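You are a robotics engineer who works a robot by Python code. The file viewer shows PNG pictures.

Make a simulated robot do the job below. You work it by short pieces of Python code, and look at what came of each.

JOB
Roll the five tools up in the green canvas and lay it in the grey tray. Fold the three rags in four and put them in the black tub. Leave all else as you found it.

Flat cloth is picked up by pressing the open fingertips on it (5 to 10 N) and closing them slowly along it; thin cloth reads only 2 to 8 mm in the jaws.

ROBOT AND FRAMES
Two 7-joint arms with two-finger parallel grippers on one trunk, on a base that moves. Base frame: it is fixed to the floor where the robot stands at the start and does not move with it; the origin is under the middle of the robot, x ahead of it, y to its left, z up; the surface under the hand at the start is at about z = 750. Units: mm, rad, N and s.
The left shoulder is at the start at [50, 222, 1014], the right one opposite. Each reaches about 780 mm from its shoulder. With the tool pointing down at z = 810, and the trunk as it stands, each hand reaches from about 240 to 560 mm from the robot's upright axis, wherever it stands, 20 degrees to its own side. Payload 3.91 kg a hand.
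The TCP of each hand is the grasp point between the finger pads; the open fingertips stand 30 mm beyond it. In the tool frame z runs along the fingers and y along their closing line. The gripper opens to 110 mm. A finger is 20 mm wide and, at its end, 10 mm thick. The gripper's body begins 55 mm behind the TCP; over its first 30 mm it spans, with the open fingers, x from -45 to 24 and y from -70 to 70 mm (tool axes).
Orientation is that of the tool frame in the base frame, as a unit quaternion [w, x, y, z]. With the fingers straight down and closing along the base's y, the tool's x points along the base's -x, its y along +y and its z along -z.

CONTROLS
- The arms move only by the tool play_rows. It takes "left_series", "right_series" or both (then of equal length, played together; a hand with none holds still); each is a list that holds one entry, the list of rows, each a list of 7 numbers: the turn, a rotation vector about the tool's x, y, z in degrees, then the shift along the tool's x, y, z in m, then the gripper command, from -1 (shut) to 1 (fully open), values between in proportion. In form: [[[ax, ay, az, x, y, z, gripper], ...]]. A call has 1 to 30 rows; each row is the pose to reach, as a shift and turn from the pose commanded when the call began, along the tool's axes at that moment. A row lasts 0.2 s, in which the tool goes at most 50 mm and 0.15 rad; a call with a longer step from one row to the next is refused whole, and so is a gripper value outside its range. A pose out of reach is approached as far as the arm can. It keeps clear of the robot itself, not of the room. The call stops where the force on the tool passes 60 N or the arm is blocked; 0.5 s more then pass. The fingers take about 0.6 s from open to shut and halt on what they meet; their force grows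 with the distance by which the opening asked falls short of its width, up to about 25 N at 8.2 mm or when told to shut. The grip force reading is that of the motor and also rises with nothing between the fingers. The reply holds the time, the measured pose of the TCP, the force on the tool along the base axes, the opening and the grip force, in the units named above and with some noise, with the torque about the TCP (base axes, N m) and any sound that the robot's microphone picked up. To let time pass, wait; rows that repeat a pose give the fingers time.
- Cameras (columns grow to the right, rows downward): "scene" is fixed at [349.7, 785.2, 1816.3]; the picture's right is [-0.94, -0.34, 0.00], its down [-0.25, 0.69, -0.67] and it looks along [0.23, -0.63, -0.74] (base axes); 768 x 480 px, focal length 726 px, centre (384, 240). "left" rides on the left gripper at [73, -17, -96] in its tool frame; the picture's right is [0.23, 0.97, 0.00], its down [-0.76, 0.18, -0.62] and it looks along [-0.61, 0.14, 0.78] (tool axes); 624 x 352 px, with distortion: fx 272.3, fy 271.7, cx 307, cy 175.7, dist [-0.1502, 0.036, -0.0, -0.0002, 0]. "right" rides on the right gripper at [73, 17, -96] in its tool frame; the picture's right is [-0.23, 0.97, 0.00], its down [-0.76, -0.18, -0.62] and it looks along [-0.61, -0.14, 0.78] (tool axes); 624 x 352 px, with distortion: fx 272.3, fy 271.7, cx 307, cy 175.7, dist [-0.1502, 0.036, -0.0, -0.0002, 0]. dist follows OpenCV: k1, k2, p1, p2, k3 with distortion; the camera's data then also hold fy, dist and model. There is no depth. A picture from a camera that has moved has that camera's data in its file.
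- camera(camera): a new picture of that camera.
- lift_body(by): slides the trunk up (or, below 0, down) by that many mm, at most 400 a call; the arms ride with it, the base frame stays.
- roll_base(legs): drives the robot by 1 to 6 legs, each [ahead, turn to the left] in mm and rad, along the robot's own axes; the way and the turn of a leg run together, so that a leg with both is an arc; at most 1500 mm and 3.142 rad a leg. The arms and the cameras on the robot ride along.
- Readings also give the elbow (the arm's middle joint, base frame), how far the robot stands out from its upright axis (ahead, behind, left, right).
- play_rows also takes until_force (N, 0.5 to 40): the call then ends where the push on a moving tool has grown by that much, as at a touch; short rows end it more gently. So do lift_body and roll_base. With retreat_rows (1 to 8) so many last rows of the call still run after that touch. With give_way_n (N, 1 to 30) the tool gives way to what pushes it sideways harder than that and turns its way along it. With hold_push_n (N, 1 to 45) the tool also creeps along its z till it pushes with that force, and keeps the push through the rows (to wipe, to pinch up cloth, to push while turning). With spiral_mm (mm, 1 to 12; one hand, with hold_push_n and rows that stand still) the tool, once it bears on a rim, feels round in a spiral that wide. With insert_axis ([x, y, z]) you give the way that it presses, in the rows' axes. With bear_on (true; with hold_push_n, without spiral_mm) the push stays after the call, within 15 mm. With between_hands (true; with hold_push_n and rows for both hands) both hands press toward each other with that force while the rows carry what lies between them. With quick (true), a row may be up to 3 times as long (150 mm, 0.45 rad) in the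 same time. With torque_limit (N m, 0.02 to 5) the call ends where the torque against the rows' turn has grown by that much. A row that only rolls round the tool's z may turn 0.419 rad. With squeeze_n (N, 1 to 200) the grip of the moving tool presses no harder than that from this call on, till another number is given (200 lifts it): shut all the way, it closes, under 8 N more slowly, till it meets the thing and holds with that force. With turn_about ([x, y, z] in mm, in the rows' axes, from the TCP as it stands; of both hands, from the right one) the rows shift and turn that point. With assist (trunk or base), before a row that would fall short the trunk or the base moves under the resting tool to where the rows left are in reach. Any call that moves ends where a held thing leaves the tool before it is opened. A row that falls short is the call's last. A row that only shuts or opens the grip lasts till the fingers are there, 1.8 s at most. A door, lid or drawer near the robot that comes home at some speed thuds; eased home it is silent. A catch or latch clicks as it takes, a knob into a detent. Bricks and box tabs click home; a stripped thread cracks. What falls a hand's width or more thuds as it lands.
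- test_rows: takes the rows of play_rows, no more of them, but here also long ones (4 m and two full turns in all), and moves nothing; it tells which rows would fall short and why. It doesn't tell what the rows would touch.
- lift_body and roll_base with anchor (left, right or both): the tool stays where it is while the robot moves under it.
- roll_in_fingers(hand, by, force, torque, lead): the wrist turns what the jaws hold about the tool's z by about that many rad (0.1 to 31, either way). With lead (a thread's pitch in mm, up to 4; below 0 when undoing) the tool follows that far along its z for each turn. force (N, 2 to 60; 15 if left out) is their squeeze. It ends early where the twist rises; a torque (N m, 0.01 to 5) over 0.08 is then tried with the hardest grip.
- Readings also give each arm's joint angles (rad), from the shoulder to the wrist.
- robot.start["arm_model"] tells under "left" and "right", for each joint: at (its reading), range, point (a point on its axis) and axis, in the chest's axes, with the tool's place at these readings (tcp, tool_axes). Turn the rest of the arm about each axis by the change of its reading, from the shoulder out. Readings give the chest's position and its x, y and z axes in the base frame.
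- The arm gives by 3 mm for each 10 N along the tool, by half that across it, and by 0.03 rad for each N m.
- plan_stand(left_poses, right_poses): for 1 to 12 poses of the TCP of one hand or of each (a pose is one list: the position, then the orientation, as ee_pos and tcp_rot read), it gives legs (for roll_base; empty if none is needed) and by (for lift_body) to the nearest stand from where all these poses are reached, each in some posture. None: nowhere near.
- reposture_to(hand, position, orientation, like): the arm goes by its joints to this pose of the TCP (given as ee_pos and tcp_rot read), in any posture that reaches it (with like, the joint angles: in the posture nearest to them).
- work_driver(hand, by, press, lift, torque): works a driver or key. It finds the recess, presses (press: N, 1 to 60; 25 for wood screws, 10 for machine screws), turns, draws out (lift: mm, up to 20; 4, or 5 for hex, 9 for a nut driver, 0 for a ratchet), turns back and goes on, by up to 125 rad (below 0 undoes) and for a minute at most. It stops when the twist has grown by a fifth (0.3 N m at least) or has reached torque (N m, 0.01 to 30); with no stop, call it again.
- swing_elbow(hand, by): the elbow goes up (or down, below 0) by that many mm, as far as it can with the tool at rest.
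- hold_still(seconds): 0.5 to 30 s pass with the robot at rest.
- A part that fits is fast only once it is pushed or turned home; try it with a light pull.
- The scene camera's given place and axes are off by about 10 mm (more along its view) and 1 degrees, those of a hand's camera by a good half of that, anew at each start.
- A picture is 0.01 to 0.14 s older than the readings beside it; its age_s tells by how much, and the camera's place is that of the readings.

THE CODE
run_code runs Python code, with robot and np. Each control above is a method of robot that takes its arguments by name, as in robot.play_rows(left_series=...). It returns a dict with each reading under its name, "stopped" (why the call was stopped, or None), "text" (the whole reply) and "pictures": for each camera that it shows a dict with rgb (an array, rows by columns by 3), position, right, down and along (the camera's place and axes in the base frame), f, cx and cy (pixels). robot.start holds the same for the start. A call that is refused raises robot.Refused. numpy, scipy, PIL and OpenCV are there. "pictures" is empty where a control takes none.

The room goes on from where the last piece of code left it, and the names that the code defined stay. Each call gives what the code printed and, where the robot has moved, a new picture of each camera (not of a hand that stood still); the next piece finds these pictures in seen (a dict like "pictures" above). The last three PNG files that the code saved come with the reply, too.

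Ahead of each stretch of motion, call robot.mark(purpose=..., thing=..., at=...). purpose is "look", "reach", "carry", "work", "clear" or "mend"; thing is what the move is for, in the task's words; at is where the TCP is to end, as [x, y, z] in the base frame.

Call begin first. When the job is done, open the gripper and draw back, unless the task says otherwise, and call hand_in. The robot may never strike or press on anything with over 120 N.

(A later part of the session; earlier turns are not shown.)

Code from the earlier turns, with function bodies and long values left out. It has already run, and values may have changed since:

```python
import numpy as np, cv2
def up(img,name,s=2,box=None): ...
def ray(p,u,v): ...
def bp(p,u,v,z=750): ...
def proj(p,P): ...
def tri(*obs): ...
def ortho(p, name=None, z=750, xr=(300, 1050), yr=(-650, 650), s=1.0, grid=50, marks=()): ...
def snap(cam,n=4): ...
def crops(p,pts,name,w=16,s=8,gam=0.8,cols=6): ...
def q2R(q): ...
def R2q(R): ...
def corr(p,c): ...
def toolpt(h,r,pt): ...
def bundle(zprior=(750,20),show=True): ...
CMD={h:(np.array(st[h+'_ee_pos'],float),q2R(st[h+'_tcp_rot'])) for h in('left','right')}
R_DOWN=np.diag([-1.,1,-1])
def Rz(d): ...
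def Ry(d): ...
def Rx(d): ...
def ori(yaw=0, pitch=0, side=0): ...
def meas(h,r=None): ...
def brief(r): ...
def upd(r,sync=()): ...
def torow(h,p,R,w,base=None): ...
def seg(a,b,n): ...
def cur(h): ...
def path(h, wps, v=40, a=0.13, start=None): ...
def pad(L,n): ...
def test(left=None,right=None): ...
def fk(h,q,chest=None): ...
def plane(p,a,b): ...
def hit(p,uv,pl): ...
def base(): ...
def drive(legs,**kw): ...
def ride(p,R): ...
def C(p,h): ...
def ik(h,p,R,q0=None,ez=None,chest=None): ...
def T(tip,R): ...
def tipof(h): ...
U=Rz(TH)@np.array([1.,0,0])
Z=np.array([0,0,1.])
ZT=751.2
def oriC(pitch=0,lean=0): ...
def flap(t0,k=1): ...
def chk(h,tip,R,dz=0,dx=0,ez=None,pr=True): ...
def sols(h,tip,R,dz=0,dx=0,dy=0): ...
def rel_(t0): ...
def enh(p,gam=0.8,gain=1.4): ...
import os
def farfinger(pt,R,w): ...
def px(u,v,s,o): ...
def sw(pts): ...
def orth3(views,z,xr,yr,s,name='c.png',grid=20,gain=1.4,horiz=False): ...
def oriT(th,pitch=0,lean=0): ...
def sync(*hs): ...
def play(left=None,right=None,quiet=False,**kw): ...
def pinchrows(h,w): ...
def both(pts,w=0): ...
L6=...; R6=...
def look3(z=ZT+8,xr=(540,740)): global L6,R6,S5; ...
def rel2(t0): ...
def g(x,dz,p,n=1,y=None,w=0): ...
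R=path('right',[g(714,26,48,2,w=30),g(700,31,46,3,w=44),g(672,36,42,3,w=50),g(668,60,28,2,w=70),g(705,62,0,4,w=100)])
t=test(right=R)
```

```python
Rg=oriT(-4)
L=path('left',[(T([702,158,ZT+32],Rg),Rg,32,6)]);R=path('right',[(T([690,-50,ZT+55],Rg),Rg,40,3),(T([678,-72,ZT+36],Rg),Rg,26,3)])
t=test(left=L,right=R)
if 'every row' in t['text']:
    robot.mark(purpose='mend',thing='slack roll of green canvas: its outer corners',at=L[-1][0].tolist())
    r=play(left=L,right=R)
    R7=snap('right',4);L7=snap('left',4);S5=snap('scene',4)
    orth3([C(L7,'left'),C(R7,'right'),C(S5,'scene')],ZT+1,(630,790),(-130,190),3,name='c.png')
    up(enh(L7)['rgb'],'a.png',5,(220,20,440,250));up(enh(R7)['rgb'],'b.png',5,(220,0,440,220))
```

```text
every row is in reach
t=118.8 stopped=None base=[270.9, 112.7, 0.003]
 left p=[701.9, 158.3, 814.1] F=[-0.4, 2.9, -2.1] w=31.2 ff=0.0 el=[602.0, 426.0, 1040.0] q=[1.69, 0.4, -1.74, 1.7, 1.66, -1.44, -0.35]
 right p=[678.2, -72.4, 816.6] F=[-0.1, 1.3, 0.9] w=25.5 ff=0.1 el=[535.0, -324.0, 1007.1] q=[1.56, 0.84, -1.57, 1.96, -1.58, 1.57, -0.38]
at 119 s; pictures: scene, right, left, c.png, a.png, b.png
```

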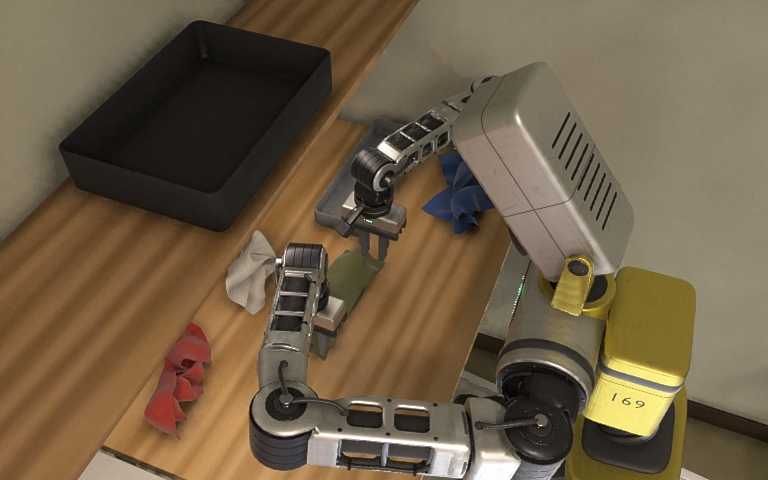

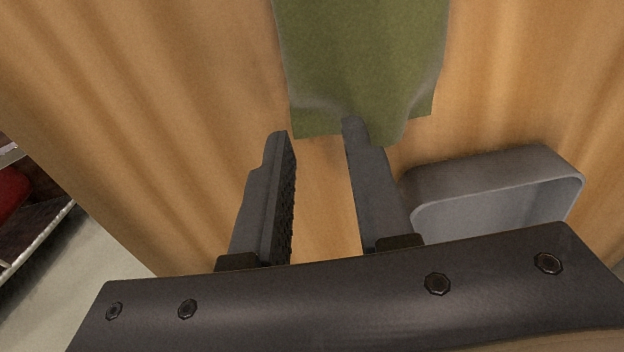

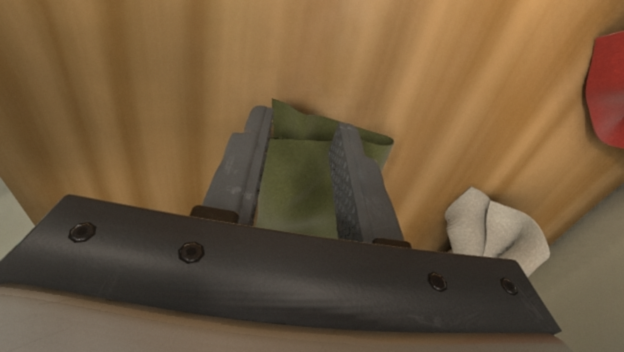

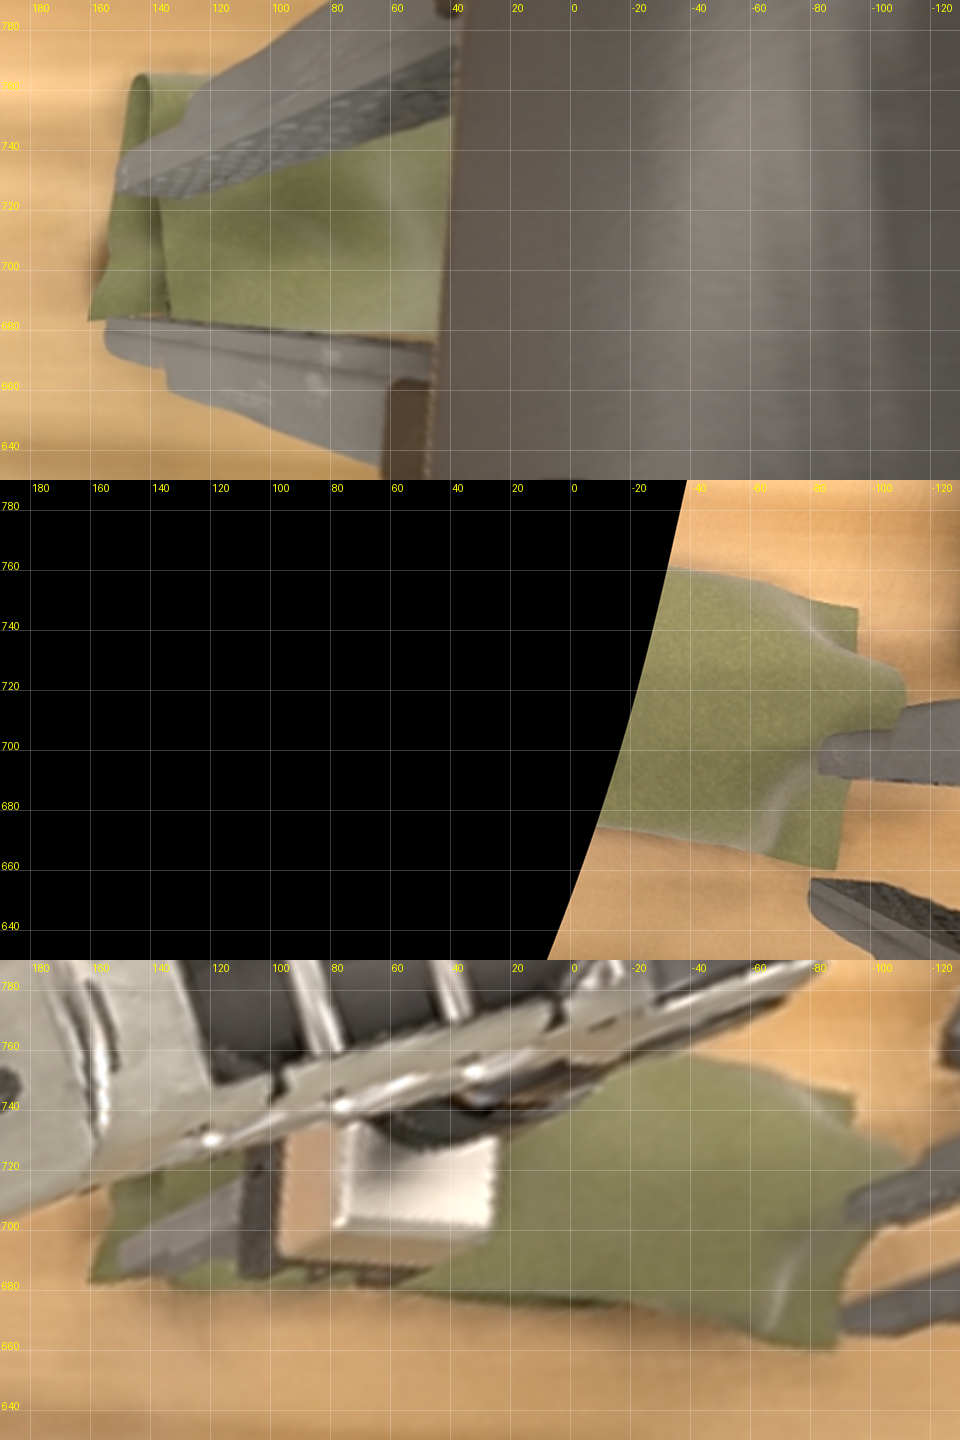

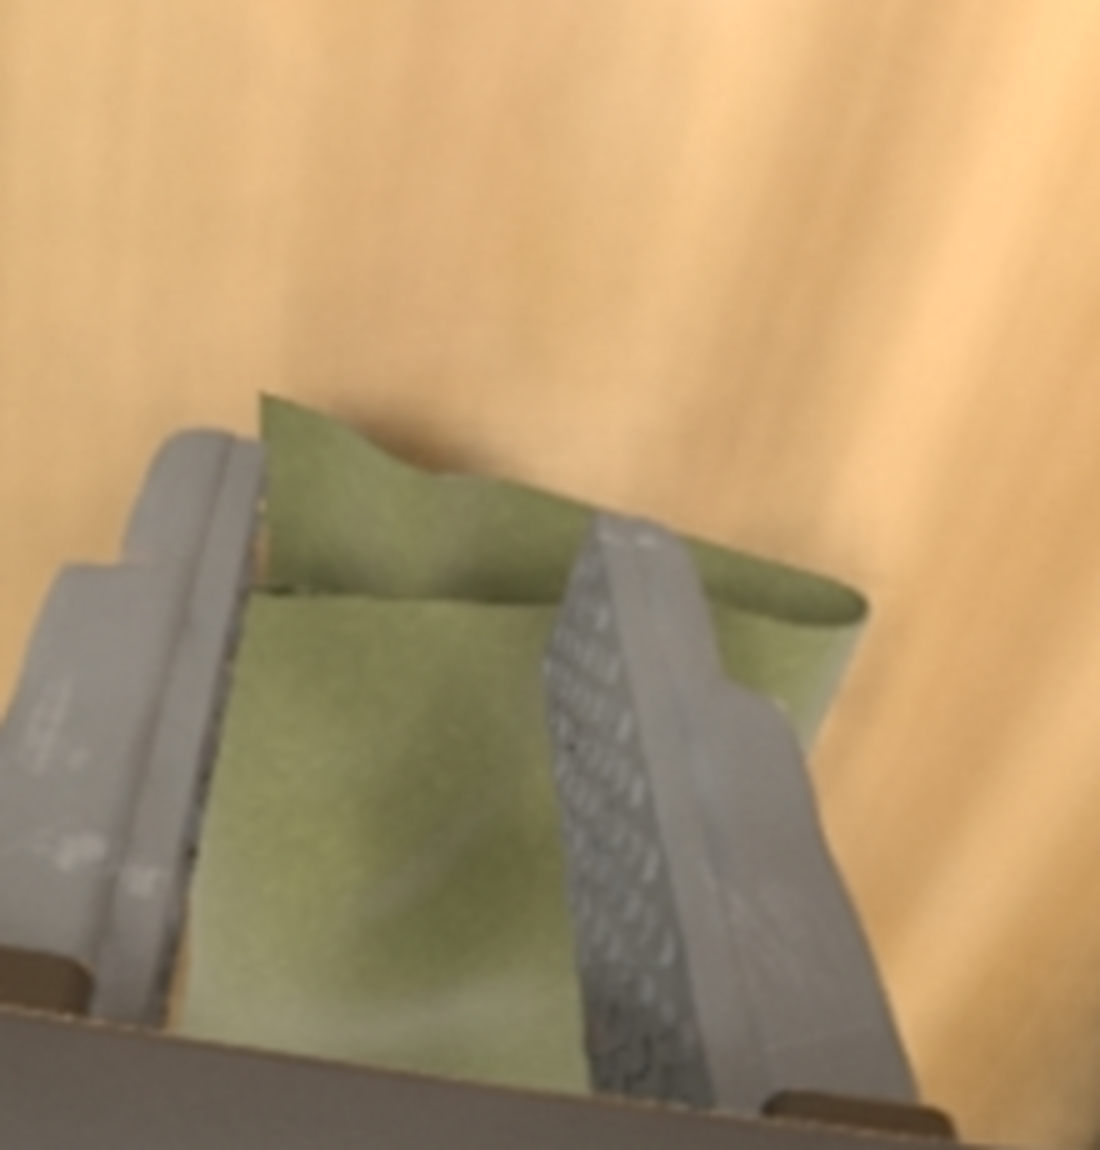

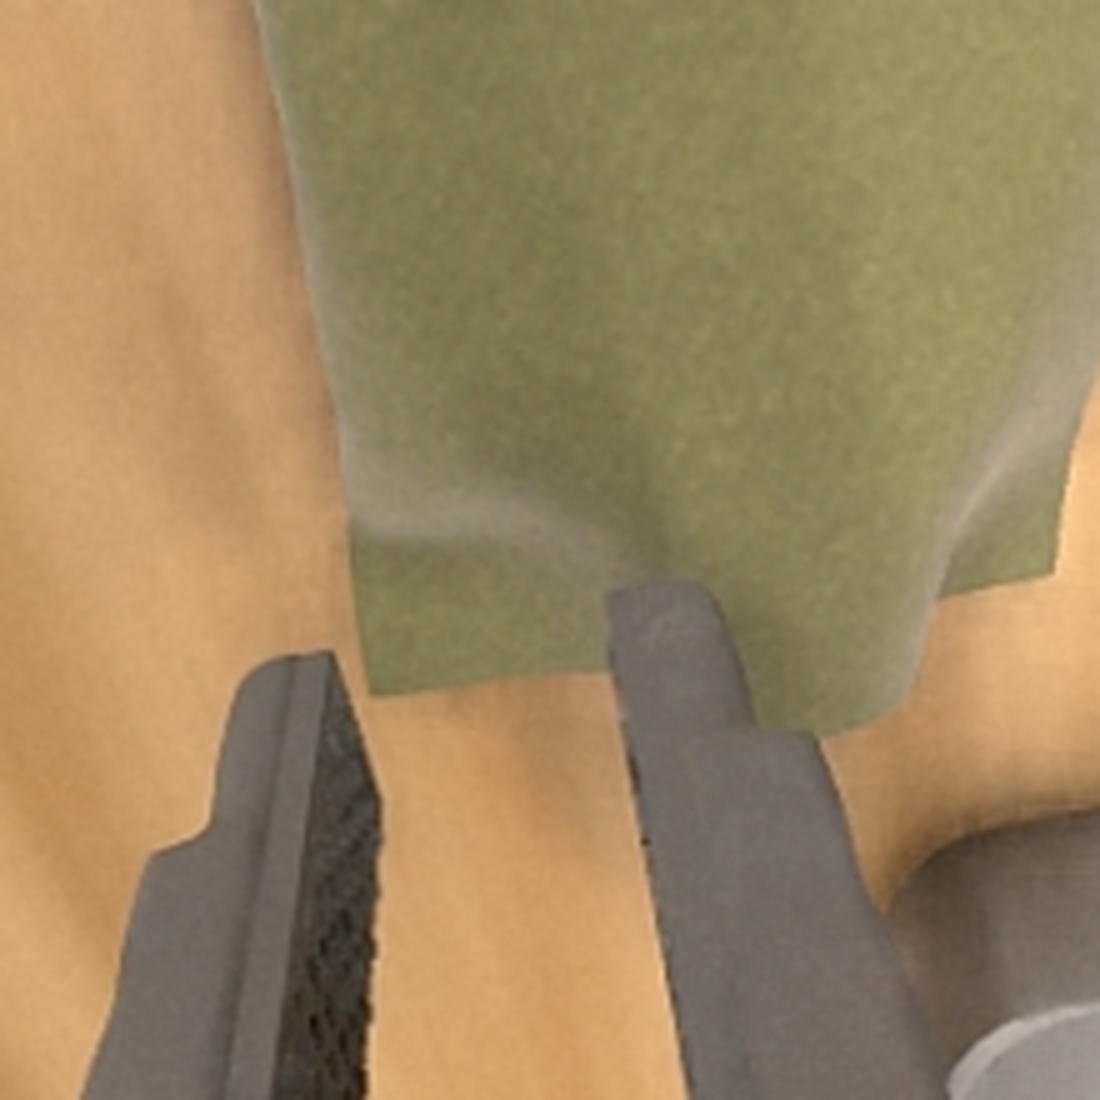

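```python
Ra=ori(-6)
L=path('left',[(T([703,153,ZT+20],Rg),Rg,27,12),(T([704,153,ZT+3],Rg),Rg,27,3)])
R=path('right',[(T([648,-26,ZT+28],Ra),Ra,30,12),(T([652,-24,ZT+4.5],Ra),Ra,30,3),(T([678,-25,ZT+4.5],Ra),Ra,30,5)])
t=test(left=L,right=R)
if 'every row' in t['text']:
    robot.mark(purpose='mend',thing='slack roll of green canvas: its outer edge',at=R[-1][0].tolist())
    r=play(left=L,right=R)
    R7=snap('right',4);L7=snap('left',4);S5=snap('scene',4)
    orth3([C(L7,'left'),C(R7,'right'),C(S5,'scene')],ZT+1,(630,790),(-130,190),3,name='c.png')
    up(enh(R7,0.7,1.6)['rgb'],'b.png',4,(150,0,480,260))
```

```text
every row is in reach
t=123.2 stopped=None base=[270.9, 112.7, 0.003]
 left p=[703.6, 153.7, 784.9] F=[1.0, 2.0, 1.8] w=28.2 ff=0.2 el=[605.0, 420.0, 1022.0] q=[1.64, 0.38, -1.76, 1.68, 1.61, -1.4, -0.35]
 right p=[678.2, -25.6, 784.7] F=[-0.5, 0.0, -0.5] w=28.5 ff=0.1 el=[563.0, -290.0, 992.0] q=[1.52, 0.7, -1.61, 1.92, -1.64, 1.52, -1.81]
at 123 s; pictures: scene, right, left, c.png, b.png
```

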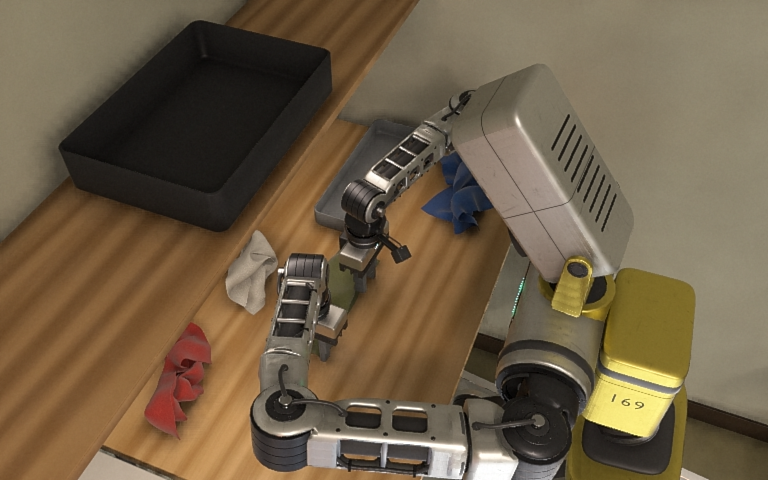

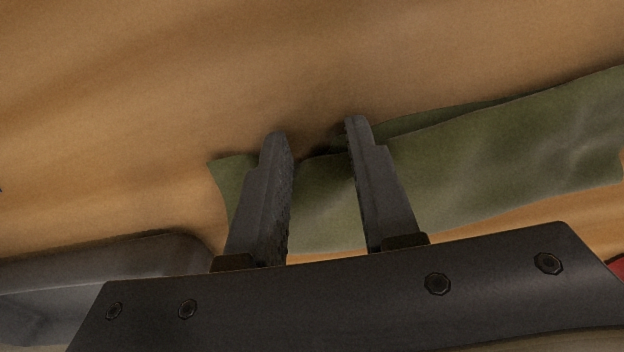

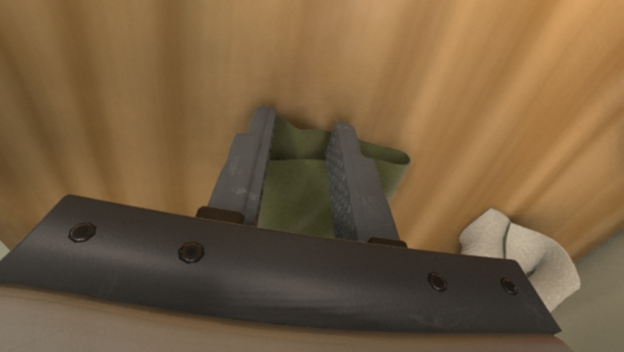

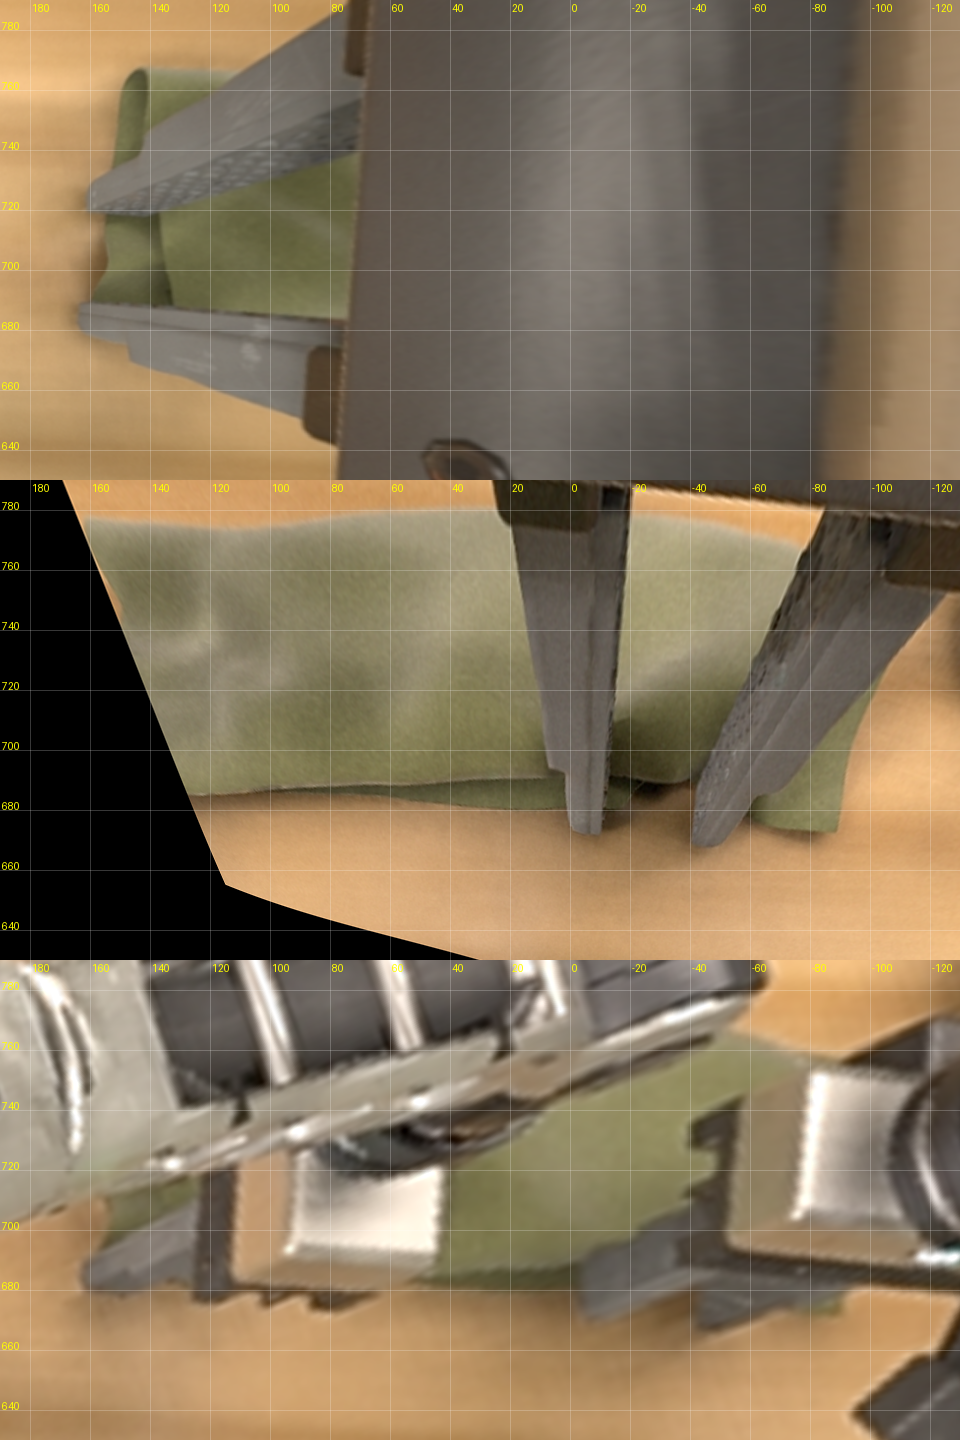

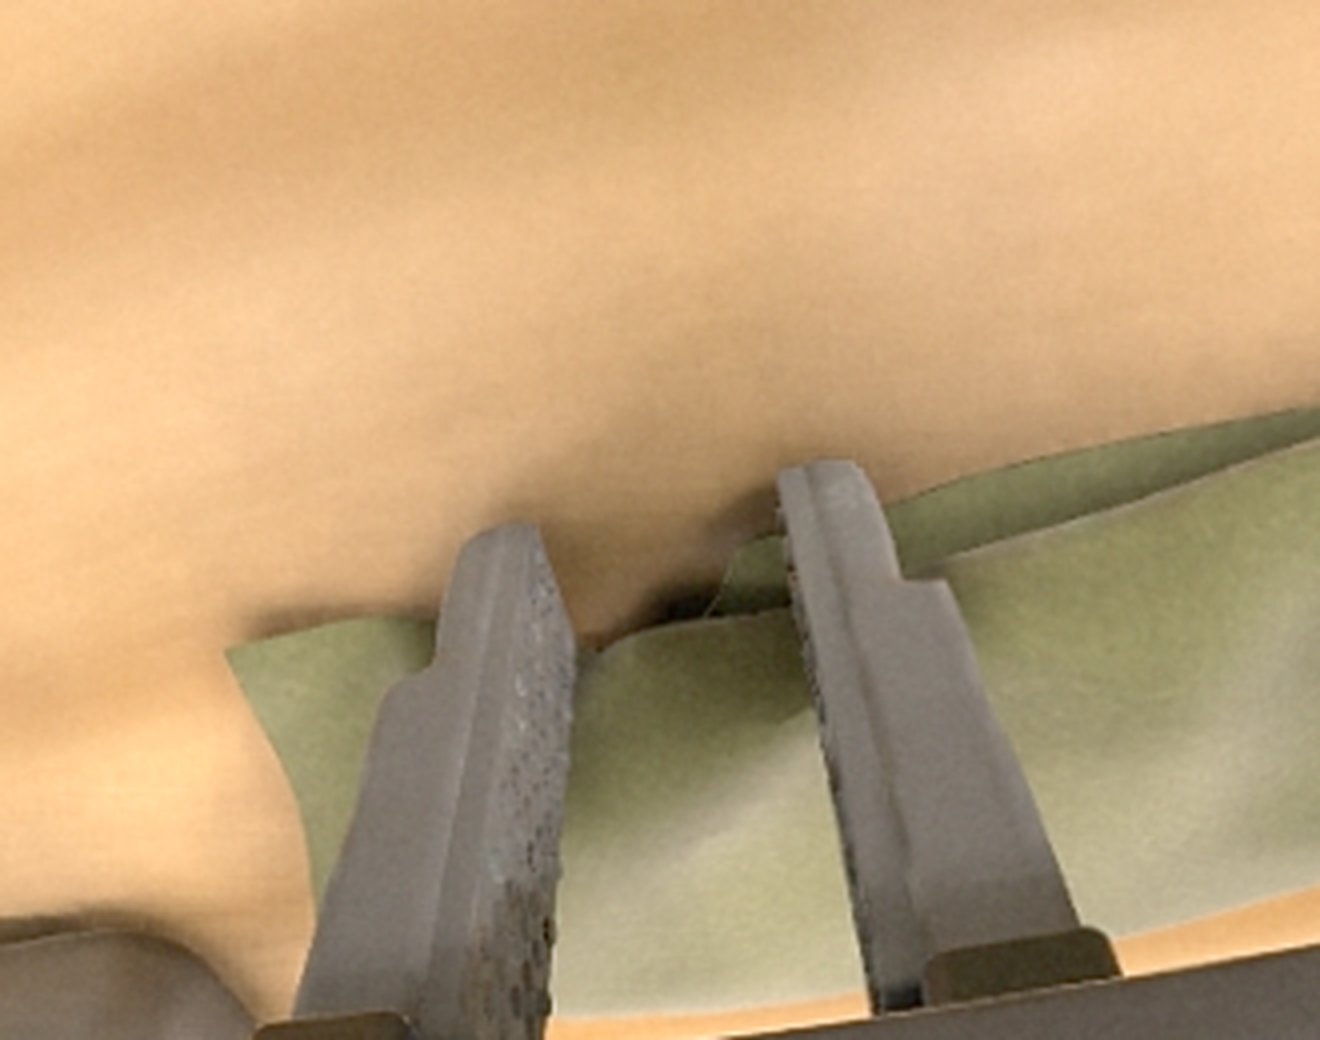

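```python
Ra=ori(-3)
r=play(right=path('right',[(T([673,-12,ZT+6],Ra),Ra,28,2),(T([675,4,ZT+5.5],Ra),Ra,28,2),(T([686,4,ZT+4.5],Ra),Ra,28,3)]),quiet=True)
pl=CMD['left'][0]
L=path('left',[(pl+[2,0,0],None,28,1),(None,None,28,2),(pl+[10,0,0],None,8,4),(pl+[12,0,0],None,0),(None,None,0)]);R=pinchrows('right',28)
r=play(left=L,right=R,hold_push_n=7)
R7=snap('right',4);L7=snap('left',4)
up(enh(R7,0.7,1.6)['rgb'],'b.png',4,(150,0,480,260));up(enh(L7,0.7,1.6)['rgb'],'a.png',5,(220,20,440,250))
```

```text
t=126.9 stopped=None base=[270.9, 112.7, 0.003]
 left p=[715.1, 152.4, 781.3] F=[-3.5, 1.6, 9.1] w=1.8 ff=15.9 el=[607.0, 416.0, 1018.0] q=[1.62, 0.36, -1.76, 1.62, 1.61, -1.4, -0.39]
 right p=[686.4, 4.9, 781.4] F=[1.7, 3.4, 5.5] w=1.5 ff=25.2 el=[579.0, -264.0, 988.0] q=[1.5, 0.59, -1.61, 1.85, -1.66, 1.51, -1.83]
at 127 s; pictures: scene, right, left, b.png, a.png
```

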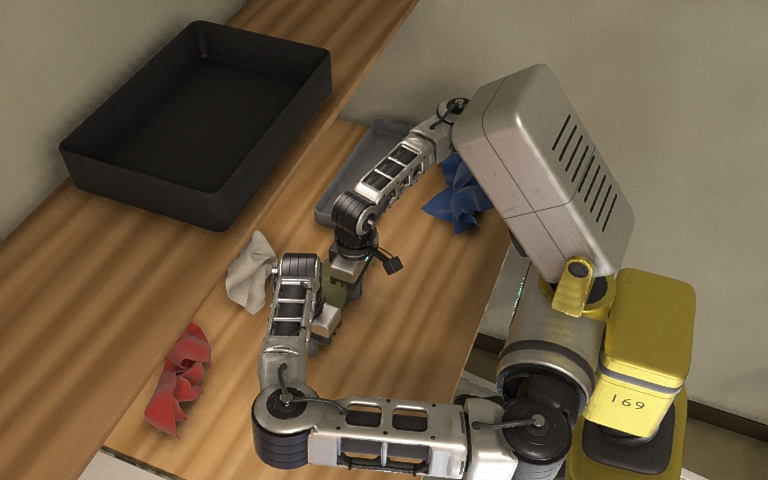

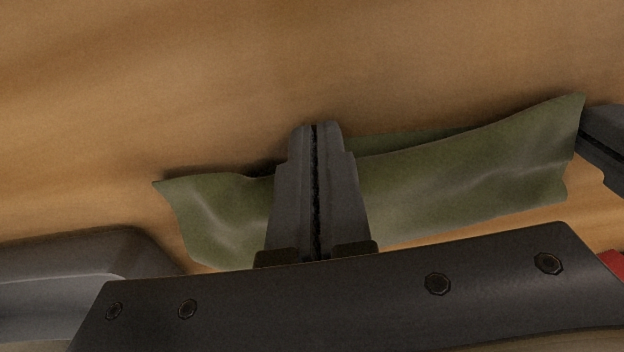

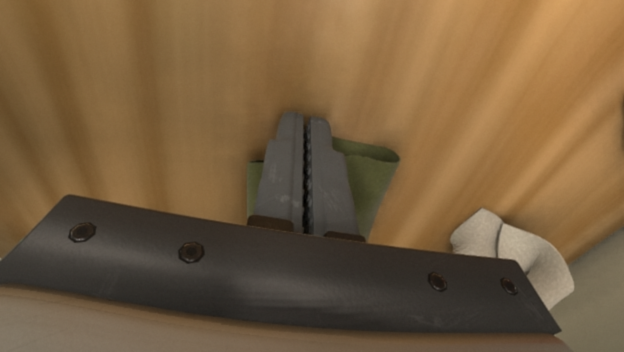

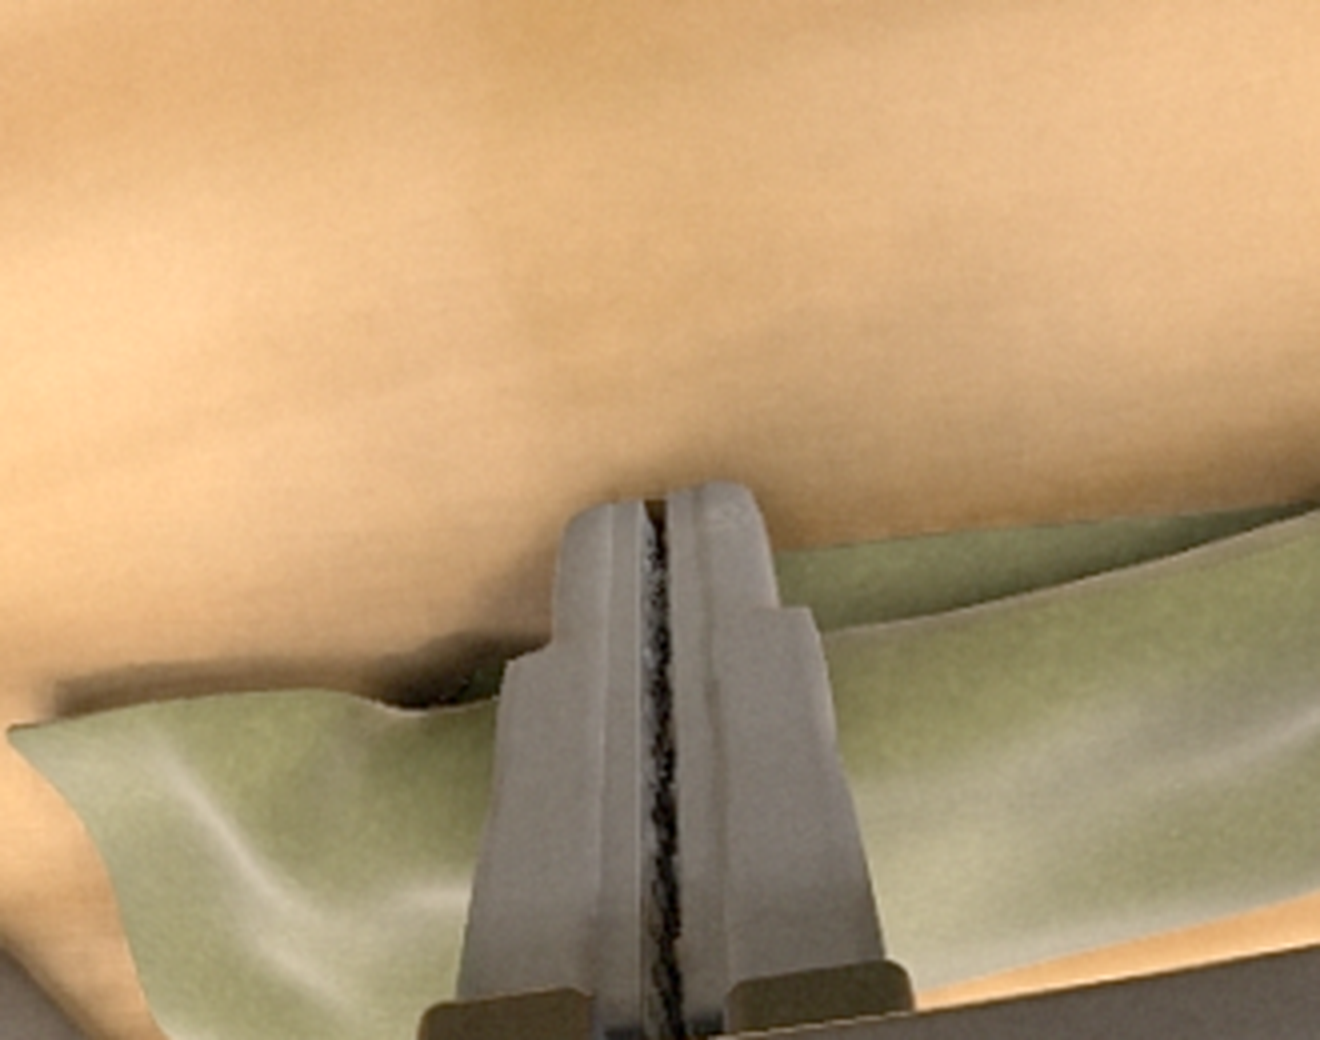

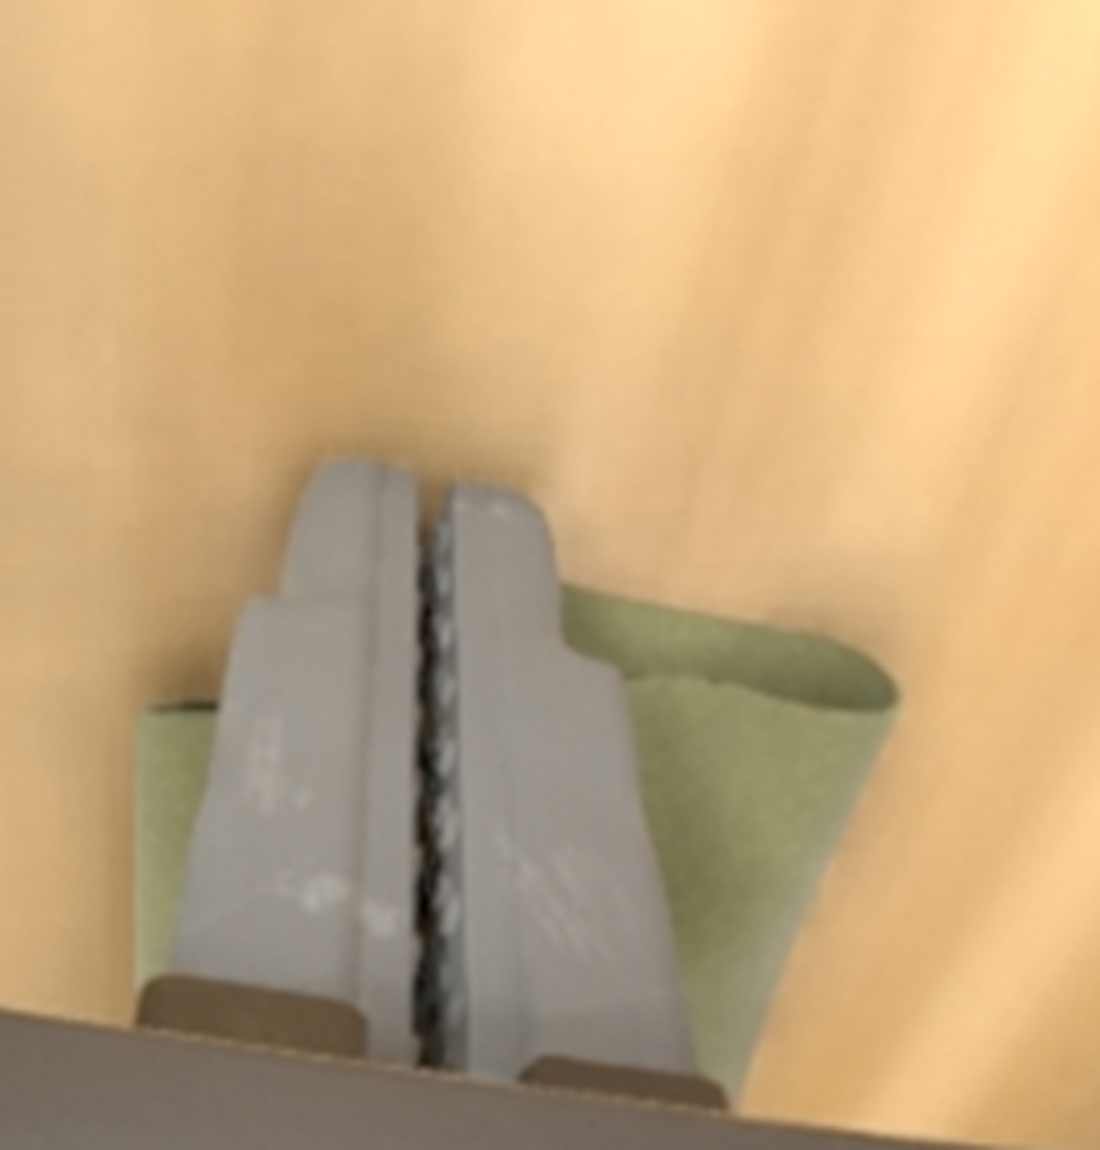

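```python
tl,tr=tipof('left'),tipof('right')
tl0=np.array([tl[0],tl[1],ZT]);tr0=np.array([tr[0],tr[1],ZT])
def oriA(p,th=-3): return Rz(th)@Ry(-p)@R_DOWN
def wl(du,dz,p,n): R=oriT(-4,p);return (T(tl0+U*du+Z*dz,R),R,0,n)
def wr(du,dz,p,n): R=oriA(p);return (T(tr0+U*du+Z*dz,R),R,0,n)
L=path('left',[wl(-3,4,0,2),wl(-185,6,0,12)]);R=path('right',[wr(-3,4,0,2),wr(-185,8,-20,12)])
t=test(left=L,right=R)
if 'every row' in t['text']:
    robot.mark(purpose='mend',thing='slack roll of green canvas: draw it nearer',at=R[-1][0].tolist())
    r=play(left=L,right=R)
    look3(xr=(460,660));os.remove('a.png')
```

```text
every row is in reach
resync left [ 0.5  1.  -1.3]
t=130.1 stopped=None base=[270.9, 112.7, 0.003]
 left p=[531.0, 162.8, 785.9] F=[-0.6, -0.2, 0.4] w=1.8 ff=15.9 el=[599.0, 438.0, 1029.0] q=[1.65, 0.44, -1.78, 2.32, 1.5, -1.39, 0.24]
 right p=[512.4, 13.6, 787.1] F=[1.6, 2.9, 0.9] w=1.5 ff=25.2 el=[568.0, -278.0, 968.0] q=[1.4, 0.65, -1.58, 2.25, -1.39, 1.54, -1.49]
at 131 s; pictures: scene, right, left, c.png
```

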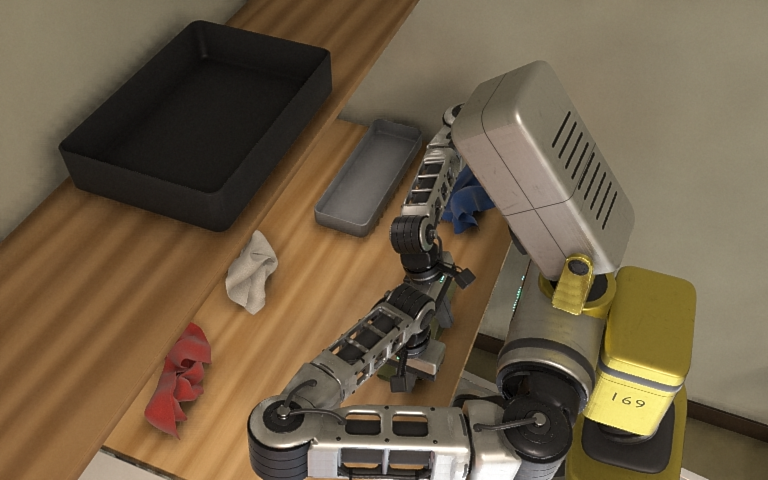

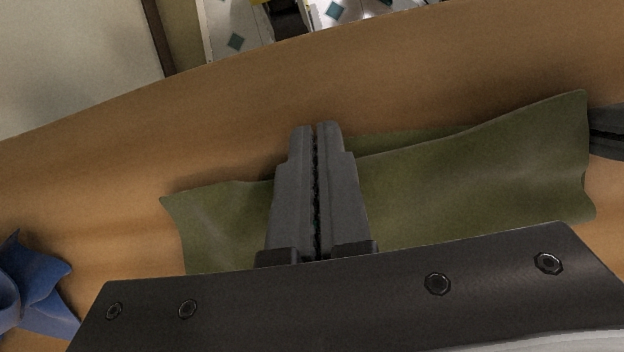

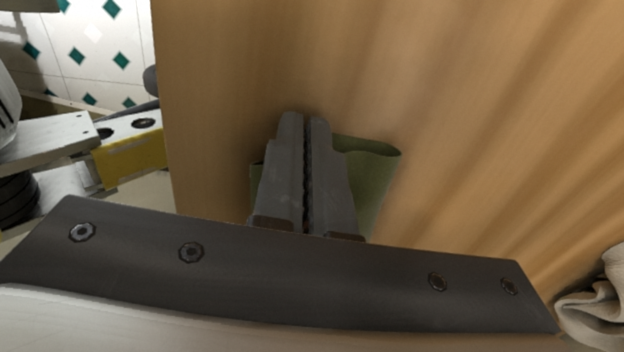

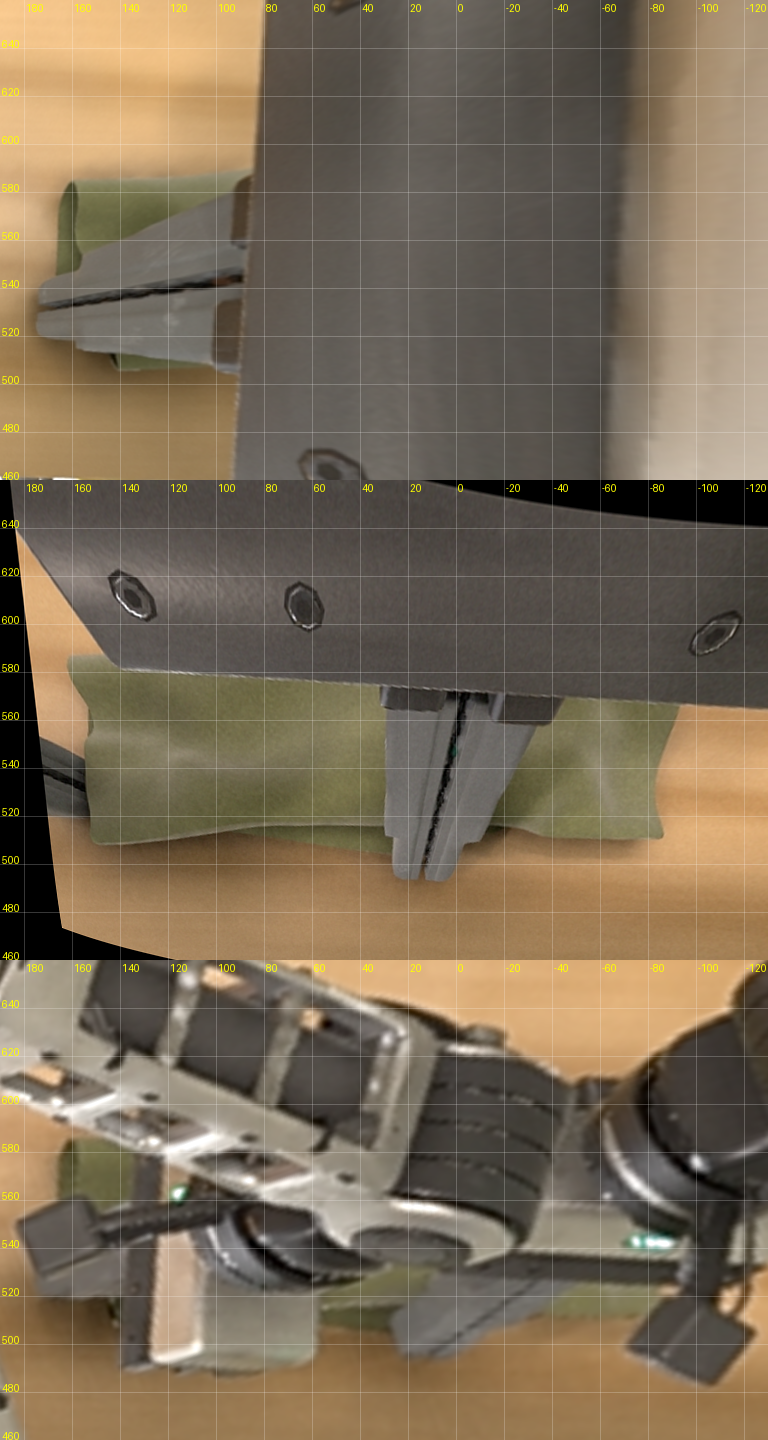

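```python
L=path('left',[wl(-184,22,0,4),wl(-172,56,0,5)]);R=path('right',[wr(-176,35,-16,4),wr(-152,72,-8,5)])
t=test(left=L,right=R)
if 'every row' in t['text']:
    robot.mark(purpose='mend',thing='slack roll of green canvas: heap the tools in it',at=R[-1][0].tolist())
    r=play(left=L,right=R)
    look3(xr=(460,660));up(enh(L6,0.7,1.5)['rgb'],'b.png',5,(220,20,440,250));os.remove('c.png')
```

```text
every row is in reach
t=133.0 stopped=None base=[270.9, 112.7, 0.003]
 left p=[543.5, 161.1, 837.0] F=[0.1, 1.3, -2.1] w=1.8 ff=15.5 el=[593.0, 443.0, 1055.0] q=[1.75, 0.46, -1.65, 2.29, 1.69, -1.47, 0.18]
 right p=[539.9, 12.7, 853.0] F=[0.0, 1.9, 0.2] w=1.5 ff=25.1 el=[573.0, -276.1, 1018.0] q=[1.6, 0.64, -1.47, 2.28, -1.32, 1.62, -1.43]
at 133 s; pictures: scene, right, left, a.png, b.png
```

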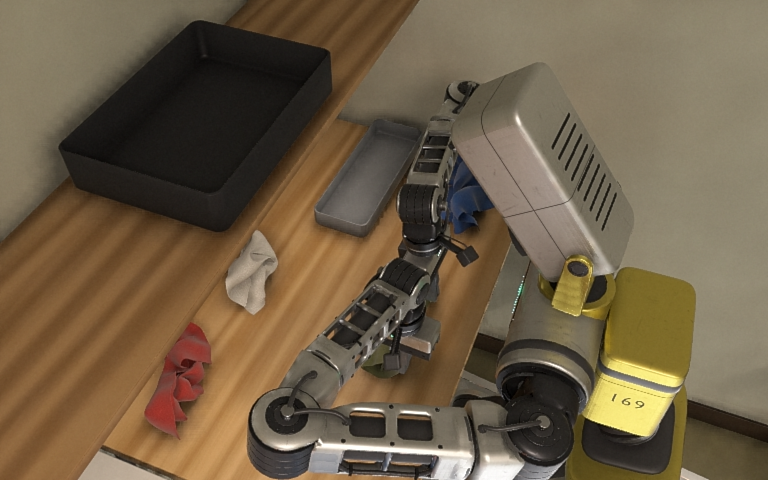

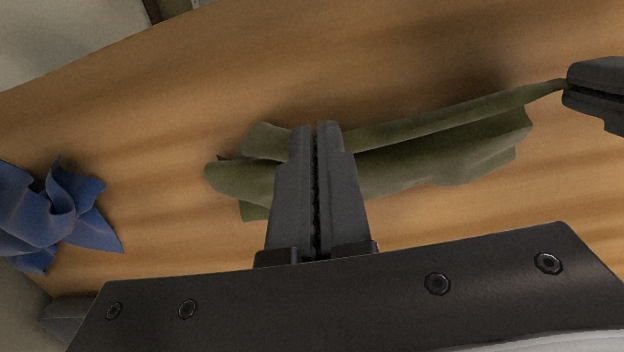

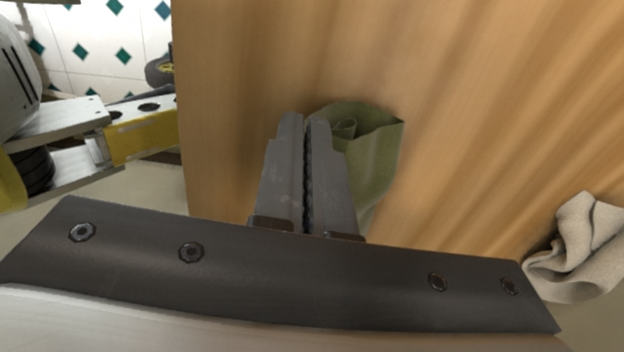

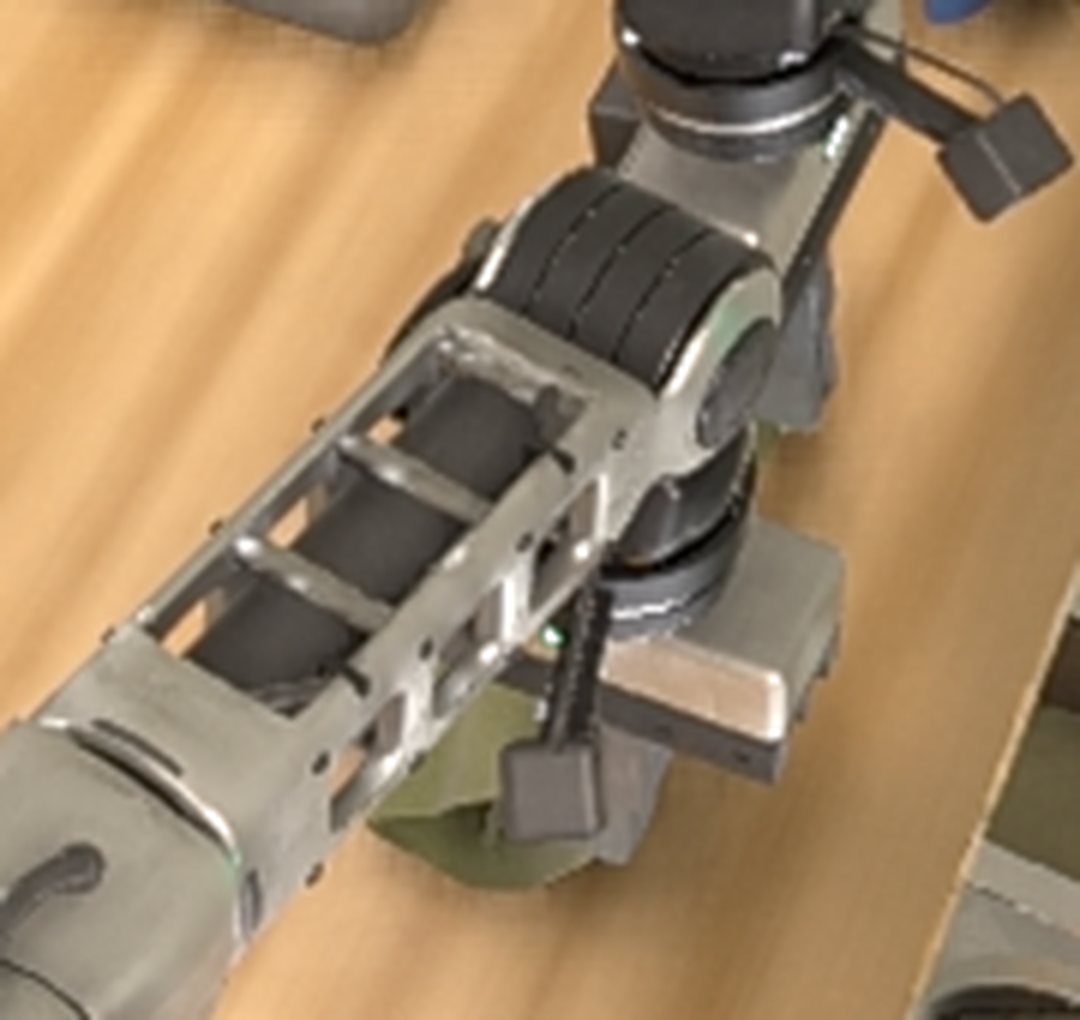

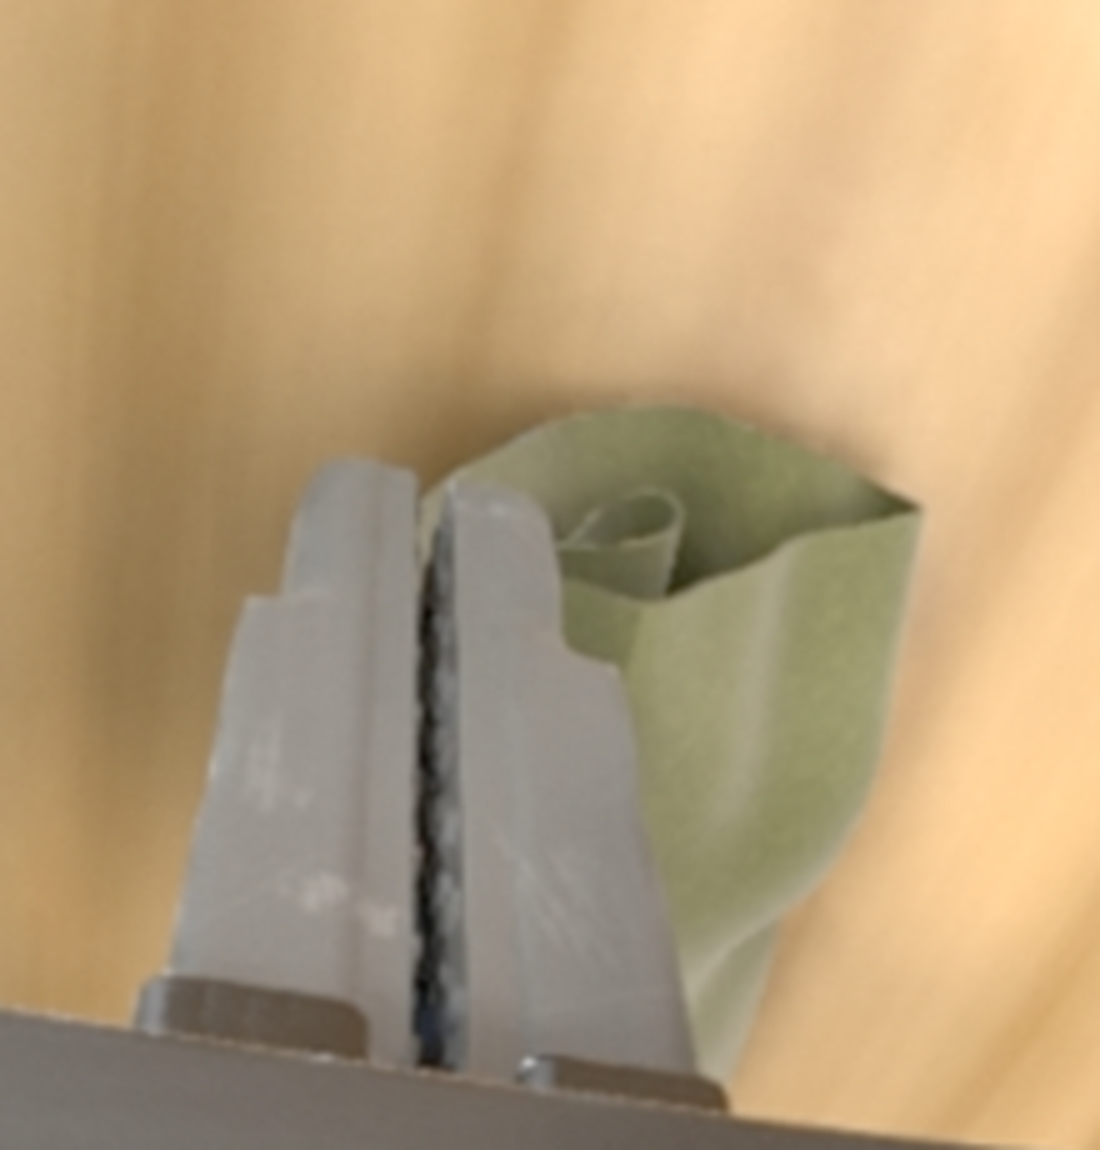

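```python
L=path('left',[wl(-135,102,0,7)]);R=path('right',[wr(-112,118,0,7)])
t=test(left=L,right=R)
if 'every row' in t['text']:
    r=play(left=L,right=R)
    look3(xr=(500,720));up(enh(L6,0.7,1.5)['rgb'],'b.png',5,(220,20,440,250));up(enh(R6,0.7,1.6)['rgb'],'a.png',3,(150,40,600,260))
```

```text
every row is in reach
t=135.0 stopped=None base=[270.9, 112.7, 0.003]
 left p=[580.2, 158.9, 883.9] F=[0.3, 0.4, -0.9] w=1.8 ff=15.6 el=[587.0, 447.0, 1078.0] q=[1.83, 0.47, -1.58, 2.14, 1.82, -1.54, 0.02]
 right p=[575.9, 10.5, 898.4] F=[1.0, 2.9, -0.5] w=1.5 ff=25.7 el=[571.0, -274.0, 1047.0] q=[1.71, 0.63, -1.4, 2.22, -1.32, 1.7, -1.47]
at 135 s; pictures: scene, right, left, c.png, b.png, a.png
```

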